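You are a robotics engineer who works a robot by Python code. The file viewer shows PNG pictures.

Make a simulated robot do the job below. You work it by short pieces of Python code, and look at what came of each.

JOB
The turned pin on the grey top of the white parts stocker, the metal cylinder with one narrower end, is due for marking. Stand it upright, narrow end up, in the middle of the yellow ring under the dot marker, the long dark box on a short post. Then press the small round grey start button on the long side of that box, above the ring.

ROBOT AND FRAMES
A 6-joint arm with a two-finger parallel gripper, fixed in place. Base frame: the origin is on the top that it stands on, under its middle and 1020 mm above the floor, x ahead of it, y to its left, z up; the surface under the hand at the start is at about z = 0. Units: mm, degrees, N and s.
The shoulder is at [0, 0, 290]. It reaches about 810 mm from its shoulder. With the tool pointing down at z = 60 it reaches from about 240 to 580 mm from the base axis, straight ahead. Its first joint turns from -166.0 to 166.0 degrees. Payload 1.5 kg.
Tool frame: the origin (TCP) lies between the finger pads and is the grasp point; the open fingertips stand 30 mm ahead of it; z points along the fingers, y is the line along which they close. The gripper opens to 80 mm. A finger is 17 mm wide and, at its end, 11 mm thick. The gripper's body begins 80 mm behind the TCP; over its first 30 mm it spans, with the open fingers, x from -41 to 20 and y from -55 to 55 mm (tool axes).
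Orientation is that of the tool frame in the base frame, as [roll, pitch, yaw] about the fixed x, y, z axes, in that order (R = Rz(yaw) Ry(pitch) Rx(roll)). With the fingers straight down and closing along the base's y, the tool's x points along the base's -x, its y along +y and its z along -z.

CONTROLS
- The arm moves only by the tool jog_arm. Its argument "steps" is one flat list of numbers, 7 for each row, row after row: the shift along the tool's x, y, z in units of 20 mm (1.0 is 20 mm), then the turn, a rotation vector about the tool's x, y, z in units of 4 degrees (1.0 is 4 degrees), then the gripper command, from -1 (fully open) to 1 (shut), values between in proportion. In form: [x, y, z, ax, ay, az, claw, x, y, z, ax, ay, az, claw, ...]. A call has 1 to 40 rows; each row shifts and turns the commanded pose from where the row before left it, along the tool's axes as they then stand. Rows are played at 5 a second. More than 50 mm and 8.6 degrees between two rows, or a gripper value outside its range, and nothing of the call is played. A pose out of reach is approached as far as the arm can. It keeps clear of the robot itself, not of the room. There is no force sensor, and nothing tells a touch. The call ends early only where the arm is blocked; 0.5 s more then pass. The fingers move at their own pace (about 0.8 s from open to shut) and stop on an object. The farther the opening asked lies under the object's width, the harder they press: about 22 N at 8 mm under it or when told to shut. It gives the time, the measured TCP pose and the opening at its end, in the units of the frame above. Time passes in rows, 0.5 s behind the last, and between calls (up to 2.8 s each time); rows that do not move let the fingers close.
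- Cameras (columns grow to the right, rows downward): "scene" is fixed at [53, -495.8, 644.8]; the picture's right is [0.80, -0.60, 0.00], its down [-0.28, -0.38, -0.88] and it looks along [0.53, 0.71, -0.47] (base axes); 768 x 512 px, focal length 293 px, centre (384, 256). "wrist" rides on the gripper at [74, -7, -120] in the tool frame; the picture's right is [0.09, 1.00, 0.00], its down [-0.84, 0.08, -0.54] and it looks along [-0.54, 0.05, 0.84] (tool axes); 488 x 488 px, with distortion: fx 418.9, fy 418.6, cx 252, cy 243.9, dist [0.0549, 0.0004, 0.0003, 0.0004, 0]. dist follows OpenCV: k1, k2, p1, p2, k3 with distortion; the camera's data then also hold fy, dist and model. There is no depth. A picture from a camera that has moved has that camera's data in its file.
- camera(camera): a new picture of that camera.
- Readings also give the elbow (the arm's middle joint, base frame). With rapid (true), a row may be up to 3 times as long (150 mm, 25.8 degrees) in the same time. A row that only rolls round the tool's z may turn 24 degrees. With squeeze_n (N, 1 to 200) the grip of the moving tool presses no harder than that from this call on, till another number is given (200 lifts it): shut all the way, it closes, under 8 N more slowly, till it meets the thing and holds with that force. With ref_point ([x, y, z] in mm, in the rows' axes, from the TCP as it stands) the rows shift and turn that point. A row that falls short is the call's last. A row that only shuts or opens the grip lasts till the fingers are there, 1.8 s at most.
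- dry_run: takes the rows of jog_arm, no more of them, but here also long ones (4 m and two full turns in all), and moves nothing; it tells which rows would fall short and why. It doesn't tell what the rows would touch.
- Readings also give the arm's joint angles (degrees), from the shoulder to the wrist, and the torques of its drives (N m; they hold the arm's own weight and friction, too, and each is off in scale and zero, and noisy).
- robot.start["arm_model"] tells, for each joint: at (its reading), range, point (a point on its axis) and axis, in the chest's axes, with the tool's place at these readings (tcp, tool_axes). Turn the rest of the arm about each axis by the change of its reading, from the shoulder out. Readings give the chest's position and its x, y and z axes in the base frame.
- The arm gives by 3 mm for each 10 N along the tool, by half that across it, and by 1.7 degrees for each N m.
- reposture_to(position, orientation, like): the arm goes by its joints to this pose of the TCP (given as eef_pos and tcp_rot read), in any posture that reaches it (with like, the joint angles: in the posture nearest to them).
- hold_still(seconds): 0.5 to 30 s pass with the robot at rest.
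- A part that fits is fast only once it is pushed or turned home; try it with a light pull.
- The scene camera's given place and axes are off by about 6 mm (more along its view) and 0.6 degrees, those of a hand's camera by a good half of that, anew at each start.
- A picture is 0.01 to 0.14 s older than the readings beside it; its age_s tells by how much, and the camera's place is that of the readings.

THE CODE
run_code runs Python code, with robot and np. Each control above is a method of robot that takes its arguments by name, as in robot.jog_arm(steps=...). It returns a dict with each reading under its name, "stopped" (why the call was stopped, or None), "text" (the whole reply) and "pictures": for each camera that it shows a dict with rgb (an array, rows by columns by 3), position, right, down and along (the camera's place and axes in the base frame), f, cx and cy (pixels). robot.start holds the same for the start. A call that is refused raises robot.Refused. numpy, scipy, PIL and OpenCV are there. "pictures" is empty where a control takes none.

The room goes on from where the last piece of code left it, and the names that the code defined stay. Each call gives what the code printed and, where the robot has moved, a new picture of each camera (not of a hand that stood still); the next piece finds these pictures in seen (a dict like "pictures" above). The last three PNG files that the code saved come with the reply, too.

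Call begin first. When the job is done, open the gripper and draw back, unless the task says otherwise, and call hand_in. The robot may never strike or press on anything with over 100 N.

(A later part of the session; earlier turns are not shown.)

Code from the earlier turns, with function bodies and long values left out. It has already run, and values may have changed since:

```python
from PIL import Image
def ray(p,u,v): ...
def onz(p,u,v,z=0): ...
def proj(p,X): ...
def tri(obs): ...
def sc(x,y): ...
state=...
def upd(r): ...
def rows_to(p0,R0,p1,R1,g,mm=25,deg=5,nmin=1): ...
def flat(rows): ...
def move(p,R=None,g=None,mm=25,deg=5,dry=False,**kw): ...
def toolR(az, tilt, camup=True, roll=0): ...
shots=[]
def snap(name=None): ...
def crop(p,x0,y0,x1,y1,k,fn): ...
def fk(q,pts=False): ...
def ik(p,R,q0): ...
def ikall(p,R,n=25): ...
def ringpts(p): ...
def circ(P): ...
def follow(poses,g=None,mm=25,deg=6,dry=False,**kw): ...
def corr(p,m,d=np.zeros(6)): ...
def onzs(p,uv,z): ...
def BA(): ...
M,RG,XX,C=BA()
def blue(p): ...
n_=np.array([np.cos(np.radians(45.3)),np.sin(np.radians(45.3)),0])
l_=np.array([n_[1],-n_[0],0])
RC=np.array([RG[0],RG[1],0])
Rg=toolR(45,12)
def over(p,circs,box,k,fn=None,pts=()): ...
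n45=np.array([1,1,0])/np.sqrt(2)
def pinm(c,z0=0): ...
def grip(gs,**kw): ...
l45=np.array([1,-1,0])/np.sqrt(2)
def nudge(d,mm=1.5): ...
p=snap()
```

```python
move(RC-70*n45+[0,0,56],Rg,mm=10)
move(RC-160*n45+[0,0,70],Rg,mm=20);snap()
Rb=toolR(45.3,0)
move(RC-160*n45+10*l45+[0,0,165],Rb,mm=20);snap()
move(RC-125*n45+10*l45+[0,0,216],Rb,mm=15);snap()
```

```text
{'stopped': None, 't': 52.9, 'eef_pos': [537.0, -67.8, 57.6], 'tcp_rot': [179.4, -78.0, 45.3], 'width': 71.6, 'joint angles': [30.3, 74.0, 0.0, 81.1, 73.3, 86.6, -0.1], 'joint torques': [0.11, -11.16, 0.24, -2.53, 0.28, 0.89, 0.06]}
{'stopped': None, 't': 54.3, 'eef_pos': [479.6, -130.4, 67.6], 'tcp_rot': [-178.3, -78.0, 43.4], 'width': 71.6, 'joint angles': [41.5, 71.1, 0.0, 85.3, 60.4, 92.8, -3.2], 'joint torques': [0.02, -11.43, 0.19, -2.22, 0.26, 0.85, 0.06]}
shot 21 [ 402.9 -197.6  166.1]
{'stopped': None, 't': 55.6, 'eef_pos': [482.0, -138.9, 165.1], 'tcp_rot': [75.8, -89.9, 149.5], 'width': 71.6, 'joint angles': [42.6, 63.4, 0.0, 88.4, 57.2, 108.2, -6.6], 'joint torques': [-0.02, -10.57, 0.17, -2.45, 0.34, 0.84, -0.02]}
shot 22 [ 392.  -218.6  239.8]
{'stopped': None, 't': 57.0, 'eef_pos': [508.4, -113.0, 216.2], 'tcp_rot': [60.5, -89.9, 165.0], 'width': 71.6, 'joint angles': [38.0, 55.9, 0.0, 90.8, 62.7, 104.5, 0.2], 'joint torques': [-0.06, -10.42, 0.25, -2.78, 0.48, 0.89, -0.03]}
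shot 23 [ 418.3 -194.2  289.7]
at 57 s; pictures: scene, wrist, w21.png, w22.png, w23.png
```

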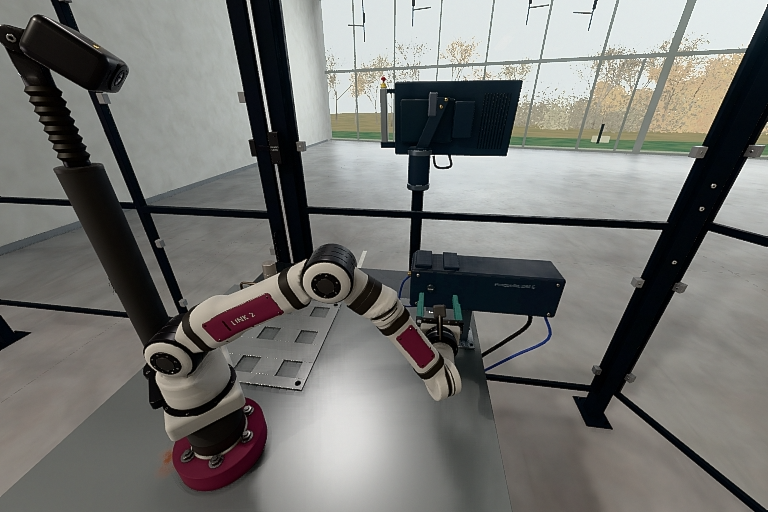

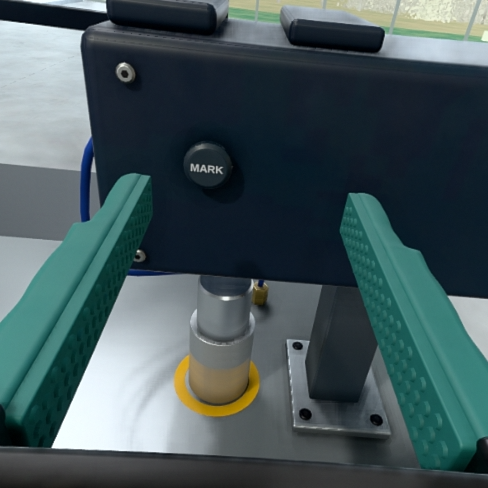

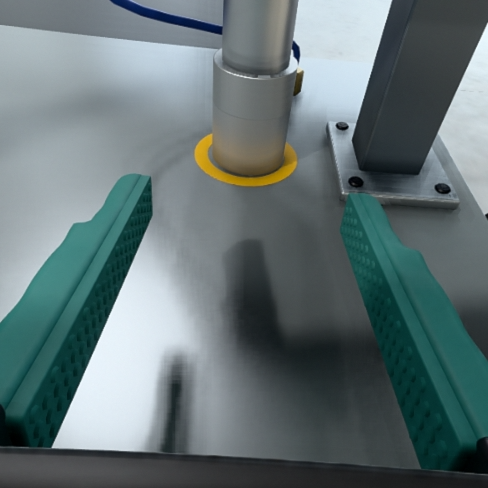

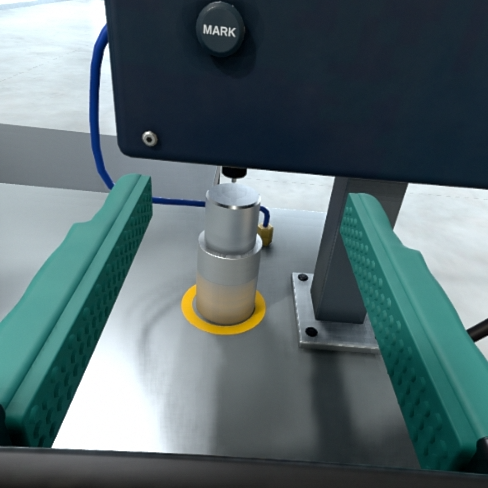

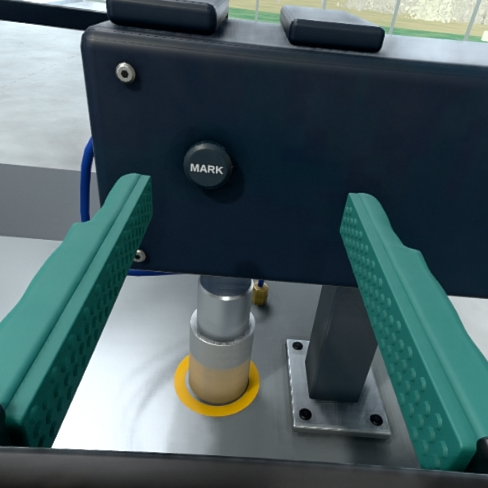

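```python
crop(shots[23],170,130,250,210,10,'a.png');crop(shots[22],180,0,260,80,10,'b.png');crop(shots[0],296,298,336,338,20,'c.png')
cs={i:corr(shots[i],M) for i in (22,23)}
X,e=tri([(C[5],261.5,34),(C[6],242.3,127),(cs[22],219.3,31.5),(cs[23],206.3,169)]);print(X,e,(X-RC)@n_,(X-RC)@l_)
X,e=tri([(C[0],316.3,316.5),(C[5],261.5,34),(C[6],242.3,127),(cs[22],219.3,31.5),(cs[23],206.3,169)]);print(X,e,(X-RC)@n_,(X-RC)@l_)
for k in('sTL','sBL'):print(k,(XX[k]-RC)@n_,(XX[k]-RC)@l_)
```

```text
[536.1 -57.1 216.9] [0.2, 0.3, 0.5, 0.7] -65.11307995023658 -10.44911037832541
[538.3 -54.7 216.2] [0.4, 0.2, 0.2, 0.8, 1.1] -61.85969286675834 -10.573498822550087
sTL -56.197351916125214 -45.367028309640475
sBL -56.29977440507189 -45.26351774941979
at 57 s; pictures: a.png, b.png, c.png
```

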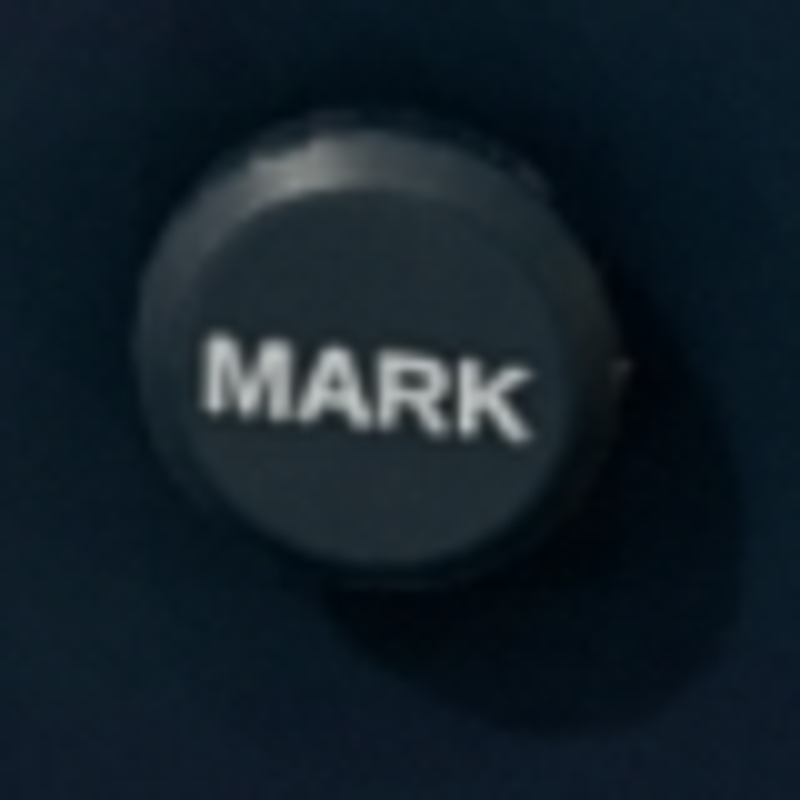

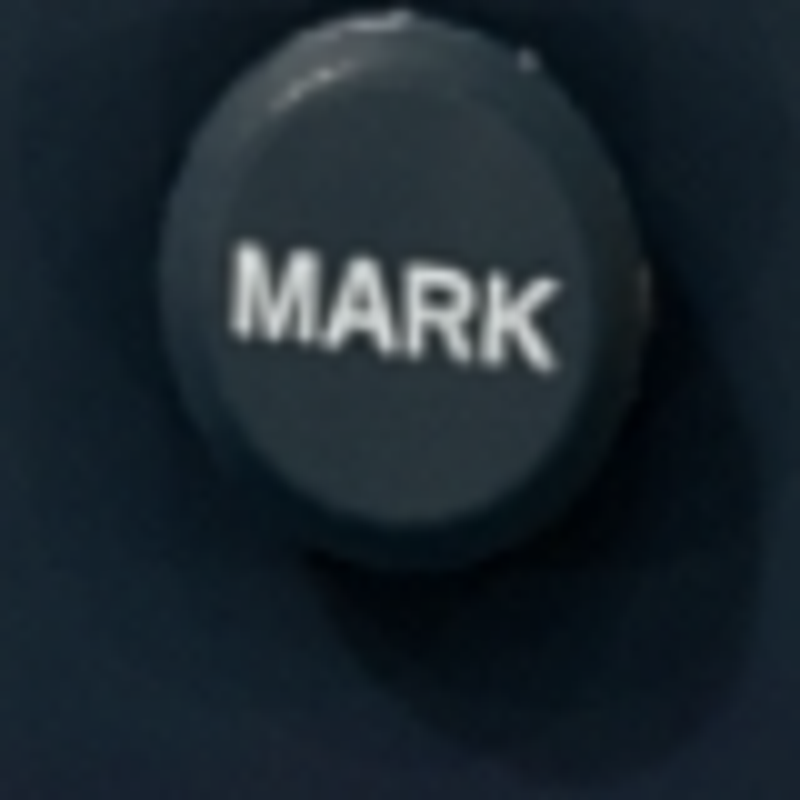

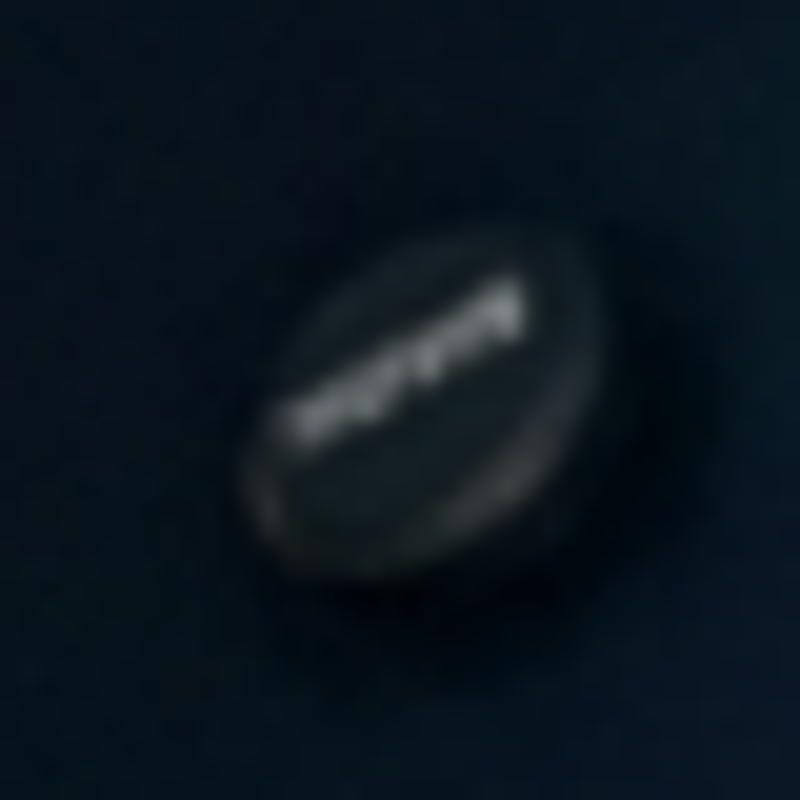

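```python
BT=np.array([538.3,-54.7,216.2])
grip([1,1])
move(BT-52*n_,Rb,mm=8)
move(BT-42*n_,Rb,mm=4)
p=snap()
def rel(): 
    d=state['pos']+state['R'].apply([0,0,30])-BT;print('tip depth,right,up',round(d@n_,1),round(d@l_,1),round(d[2],1))
rel()
over(corr(p,M),[],(150,90,350,290),4,'a.png',pts=[BT,state['pos']+state['R'].apply([0,0,30]),state['pos']+state['R'].apply([8.5,0,30])])
```

```text
{'stopped': None, 't': 58.2, 'eef_pos': [508.4, -113.0, 216.1], 'tcp_rot': [47.3, -89.7, 178.1], 'width': 0.1, 'joint angles': [38.0, 56.0, 0.0, 90.7, 62.7, 104.6, 0.1], 'joint torques': [-0.09, -10.88, 0.28, -2.58, 0.47, 0.83, 0.01]}
{'stopped': None, 't': 59.2, 'eef_pos': [501.0, -90.8, 216.1], 'tcp_rot': [-80.5, -89.8, -54.2], 'width': 0.1, 'joint angles': [36.3, 53.7, 0.0, 96.6, 65.0, 103.7, -2.6], 'joint torques': [-0.12, -9.98, 0.2, -2.63, 0.36, 0.88, 0.06]}
{'stopped': None, 't': 60.2, 'eef_pos': [509.1, -86.2, 215.7], 'tcp_rot': [-83.3, -89.6, -51.5], 'width': 0.1, 'joint angles': [35.0, 54.1, 0.0, 95.3, 66.4, 102.7, -1.5], 'joint torques': [-0.17, -10.52, 0.17, -2.36, 0.5, 0.78, 0.0]}
shot 24 [ 418.8 -166.5  289.5]
tip depth,right,up -12.9 1.5 -0.5
at 60 s; pictures: scene, wrist, w24.png, a.png
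```

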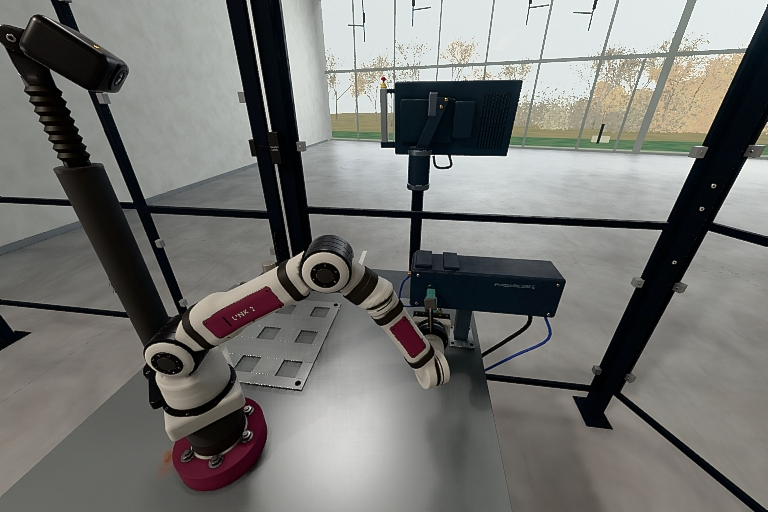

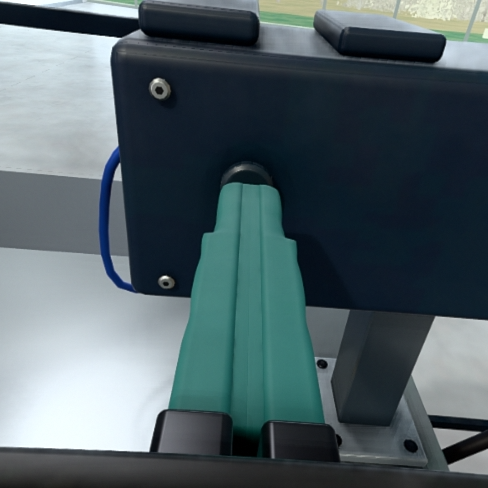

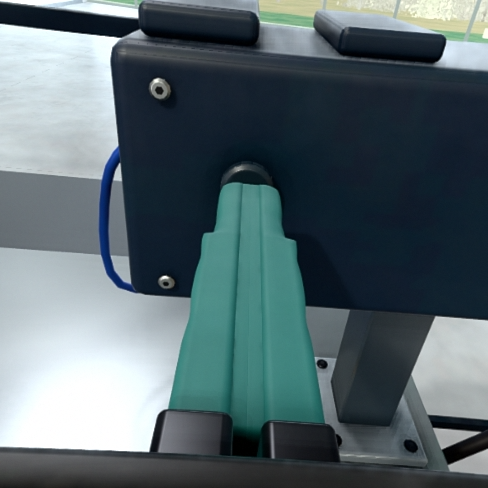

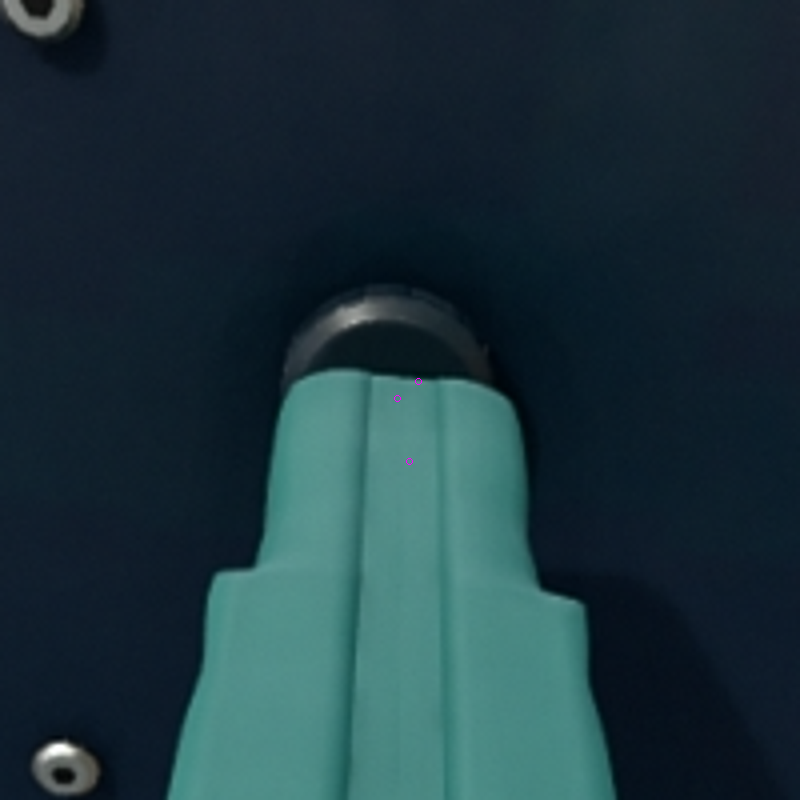

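```python
nudge(n_*9-l_*1.2,mm=3);rel()
log=[]
for i in range(8):
    r=nudge(n_*1.5,mm=2);rel()
    F=abs(r['joint torques'][0]+0.1)/0.42;print('  F~',round(F,1))
    if F>11 or r['stopped']:break
p=snap();crop(p,150,90,350,290,4,'a.png')
```

```text
{'stopped': None, 't': 61.3, 'eef_pos': [515.5, -78.0, 216.5], 'tcp_rot': [-79.6, -89.6, -55.2], 'width': 0.1, 'joint angles': [33.8, 54.1, 0.0, 95.2, 67.8, 101.9, -1.1], 'joint torques': [-0.06, -10.65, 0.21, -2.5, 0.46, 0.78, 0.0]}
tip depth,right,up -2.6 0.2 0.3
{'stopped': None, 't': 61.8, 'eef_pos': [514.6, -78.2, 217.6], 'tcp_rot': [-79.7, -89.7, -55.0], 'width': 0.1, 'joint angles': [33.7, 54.1, 0.0, 95.2, 67.9, 101.8, -1.1], 'joint torques': [-0.19, -10.48, 0.24, -2.59, 0.47, 0.78, 0.02]}
tip depth,right,up -3.4 -0.3 1.4
  F~ 0.2
{'stopped': None, 't': 62.4, 'eef_pos': [516.4, -76.7, 215.4], 'tcp_rot': [-80.2, -89.8, -54.6], 'width': 0.1, 'joint angles': [33.5, 54.1, 0.0, 95.2, 68.2, 101.7, -1.0], 'joint torques': [-0.24, -10.7, 0.18, -2.54, 0.47, 0.79, 0.01]}
tip depth,right,up -1.0 -0.0 -0.8
  F~ 0.3
{'stopped': None, 't': 63.0, 'eef_pos': [516.9, -76.8, 216.6], 'tcp_rot': [-79.7, -89.7, -55.2], 'width': 0.1, 'joint angles': [33.3, 54.1, 0.0, 95.2, 68.4, 101.5, -1.0], 'joint torques': [-0.54, -10.64, 0.26, -2.49, 0.46, 0.77, 0.01]}
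tip depth,right,up -0.8 0.4 0.4
  F~ 1.0
{'stopped': None, 't': 63.6, 'eef_pos': [517.7, -74.7, 216.2], 'tcp_rot': [-75.4, -89.8, -59.4], 'width': 0.1, 'joint angles': [33.1, 54.2, 0.0, 95.2, 68.7, 101.4, -1.0], 'joint torques': [-0.99, -10.74, 0.26, -2.68, 0.41, 0.69, 0.05]}
tip depth,right,up 1.3 -0.5 0.0
  F~ 2.1
{'stopped': None, 't': 64.1, 'eef_pos': [519.8, -74.7, 217.0], 'tcp_rot': [-80.8, -89.7, -53.9], 'width': 0.1, 'joint angles': [32.9, 54.3, 0.0, 94.8, 68.8, 101.3, -0.8], 'joint torques': [-0.43, -10.68, 0.18, -2.91, 0.65, 0.81, 0.0]}
tip depth,right,up 2.8 0.9 0.8
  F~ 0.8
{'stopped': None, 't': 64.6, 'eef_pos': [519.9, -74.5, 217.0], 'tcp_rot': [-78.1, -89.6, -56.9], 'width': 0.1, 'joint angles': [32.9, 54.3, 0.0, 94.9, 68.9, 101.2, -0.8], 'joint torques': [-2.63, -11.1, 0.29, -2.58, 0.5, 0.68, -0.02]}
tip depth,right,up 3.0 1.0 0.8
  F~ 6.0
{'stopped': None, 't': 65.2, 'eef_pos': [520.0, -74.5, 217.0], 'tcp_rot': [-81.1, -89.7, -53.7], 'width': 0.1, 'joint angles': [32.9, 54.3, 0.0, 94.9, 68.9, 101.2, -0.8], 'joint torques': [-2.45, -10.16, 0.26, -3.69, 1.12, 0.63, 0.06]}
tip depth,right,up 3.1 1.0 0.8
  F~ 5.6
{'stopped': None, 't': 65.8, 'eef_pos': [520.1, -74.6, 216.9], 'tcp_rot': [8.7, -89.9, -143.4], 'width': 0.1, 'joint angles': [32.9, 54.5, 0.0, 94.6, 68.6, 101.4, -1.1], 'joint torques': [-5.47, -11.2, 0.27, -3.58, 1.12, 0.57, -0.06]}
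tip depth,right,up 3.1 1.1 0.8
  F~ 12.8
shot 25 [ 430.7 -154.9  289.1]
at 66 s; pictures: scene, wrist, w25.png, a.png
```

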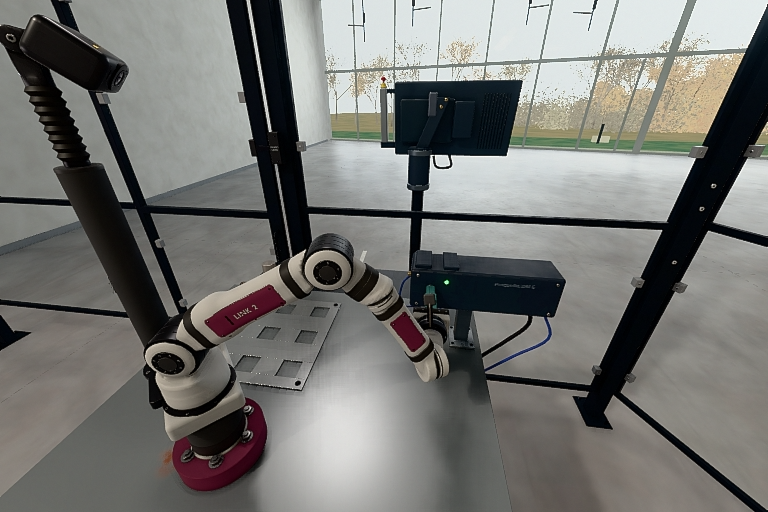

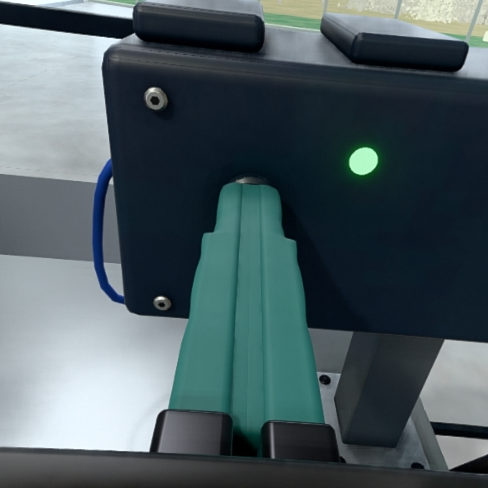

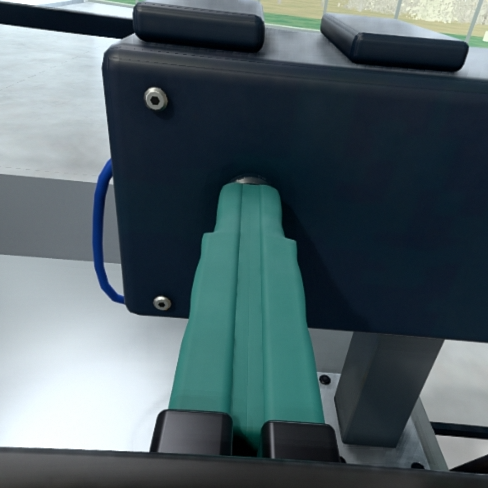

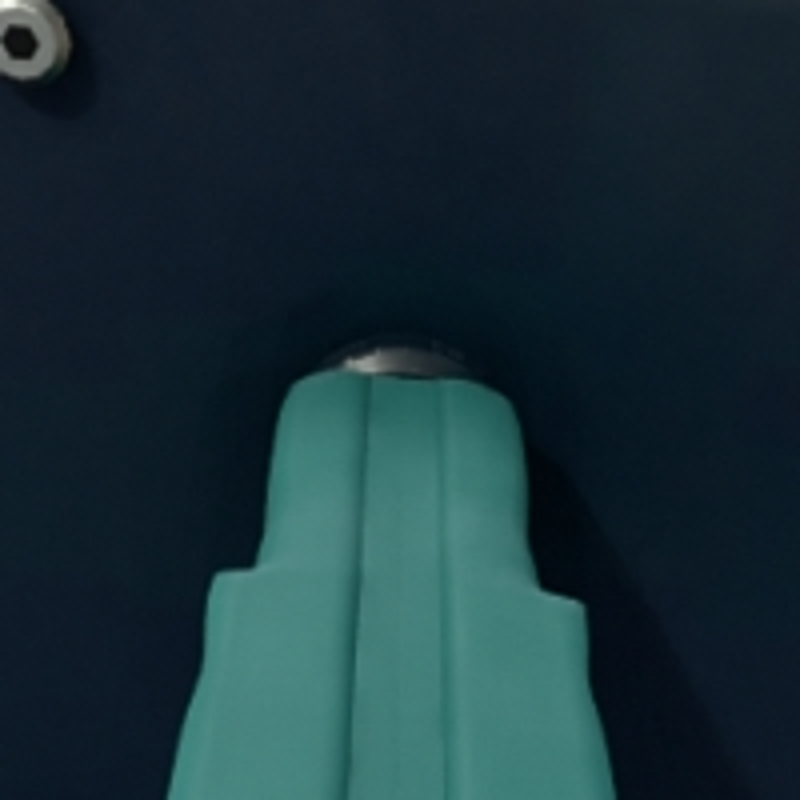

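```python
move(state['pos']-30*n_,Rb,mm=8)
move(RC-175*n45+[0,0,185],Rb,g=-1,mm=15)
ims=[]
for i in range(6):
    r=robot.camera(camera='wrist');ims.append(r['pictures']['wrist']['rgb']);robot.hold_still(seconds=0.7)
Image.fromarray(np.vstack([np.hstack(ims[:3]),np.hstack(ims[3:])])).save('a.png')
```

```text
{'stopped': None, 't': 67.4, 'eef_pos': [502.7, -92.7, 216.8], 'tcp_rot': [58.6, -89.9, 166.7], 'width': 0.1, 'joint angles': [36.3, 53.7, 0.0, 96.1, 64.9, 103.7, -2.7], 'joint torques': [-0.49, -10.38, 0.2, -2.77, 0.39, 0.86, 0.06]}
{'stopped': None, 't': 68.8, 'eef_pos': [466.2, -140.0, 185.3], 'tcp_rot': [-146.9, -89.9, 12.2], 'width': 79.9, 'joint angles': [44.4, 58.8, 0.0, 93.4, 55.2, 109.1, -7.2], 'joint torques': [-0.33, -11.1, 0.27, -1.97, 0.45, 0.73, 0.06]}
at 73 s; pictures: scene, wrist, a.png
```

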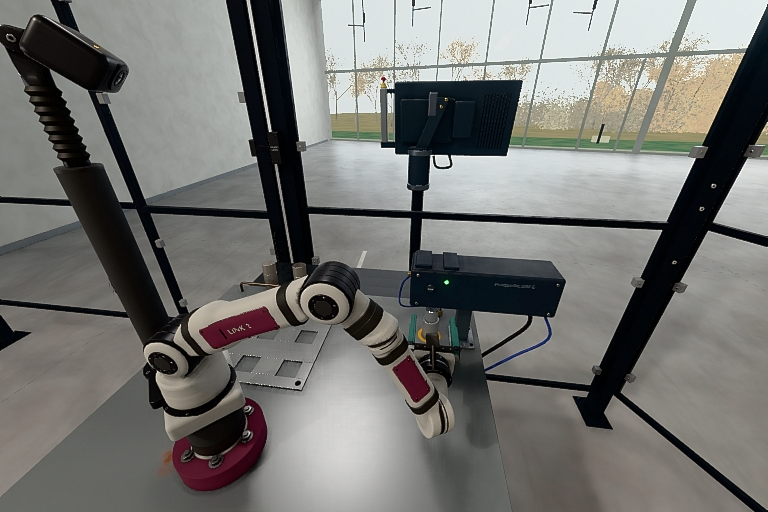

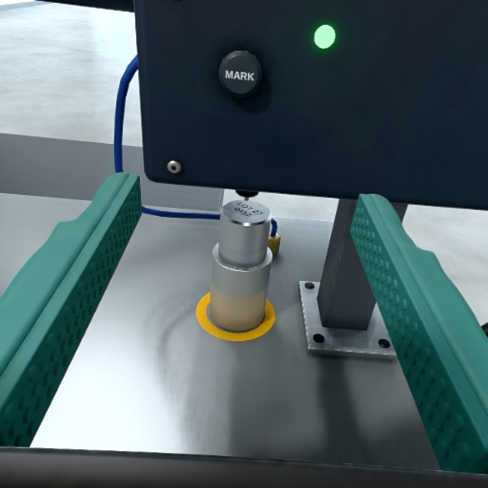

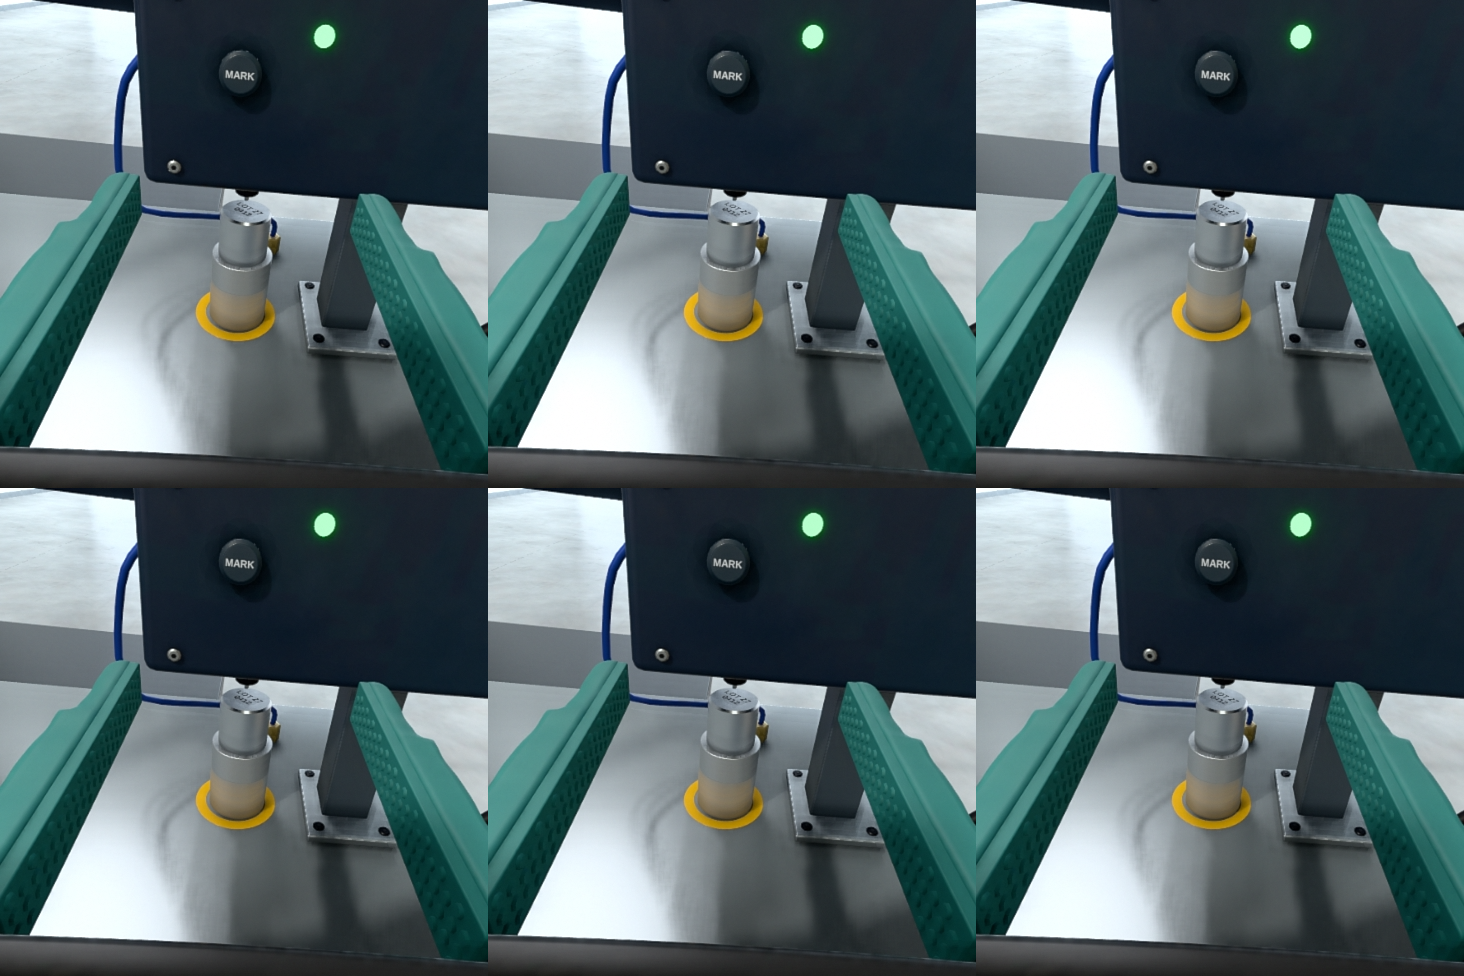

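```python
crop({'rgb':ims[-1]},180,180,300,350,6,'a.png')
r=move([390,-150,230],toolR(42,5),mm=20,dry=True)
if 'every row is in reach' in r['text']: move([390,-150,230],toolR(42,5),mm=20)
```

```text
5 every row is in reach
{'stopped': None, 't': 74.5, 'eef_pos': [390.8, -150.3, 227.9], 'tcp_rot': [179.3, -84.8, 42.6], 'width': 79.9, 'joint angles': [53.4, 43.0, 0.0, 111.5, 49.4, 106.0, -8.2], 'joint torques': [0.09, -8.53, 0.2, -2.25, 0.34, 0.85, -0.02]}
at 74 s; pictures: scene, wrist, a.png
```

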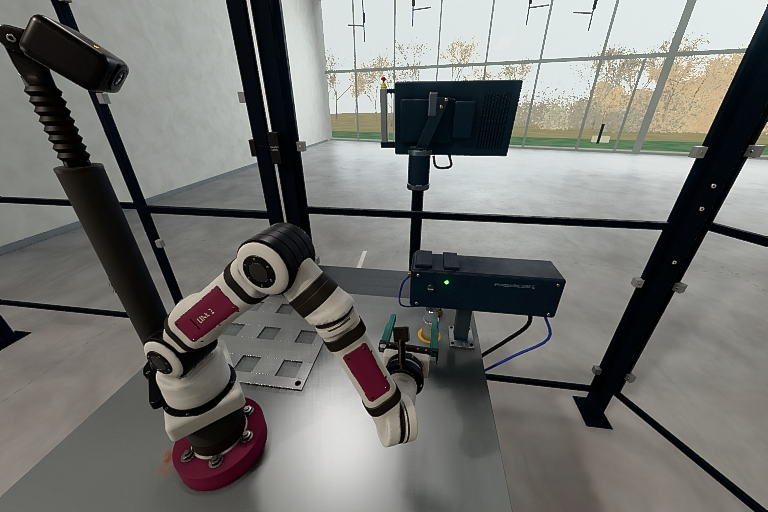

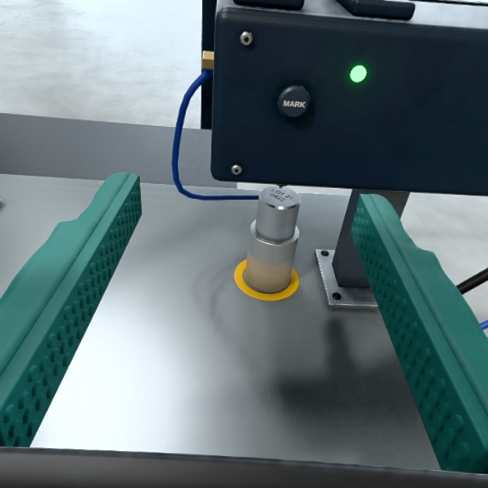

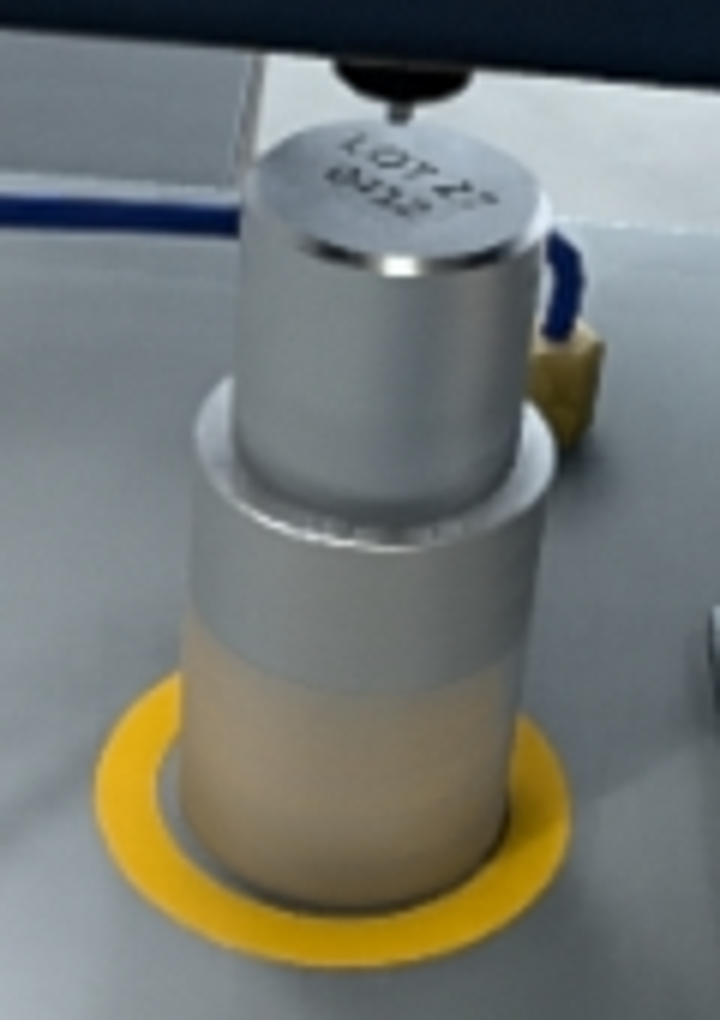

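Request:
hand_in()

```text
Handed in.
```

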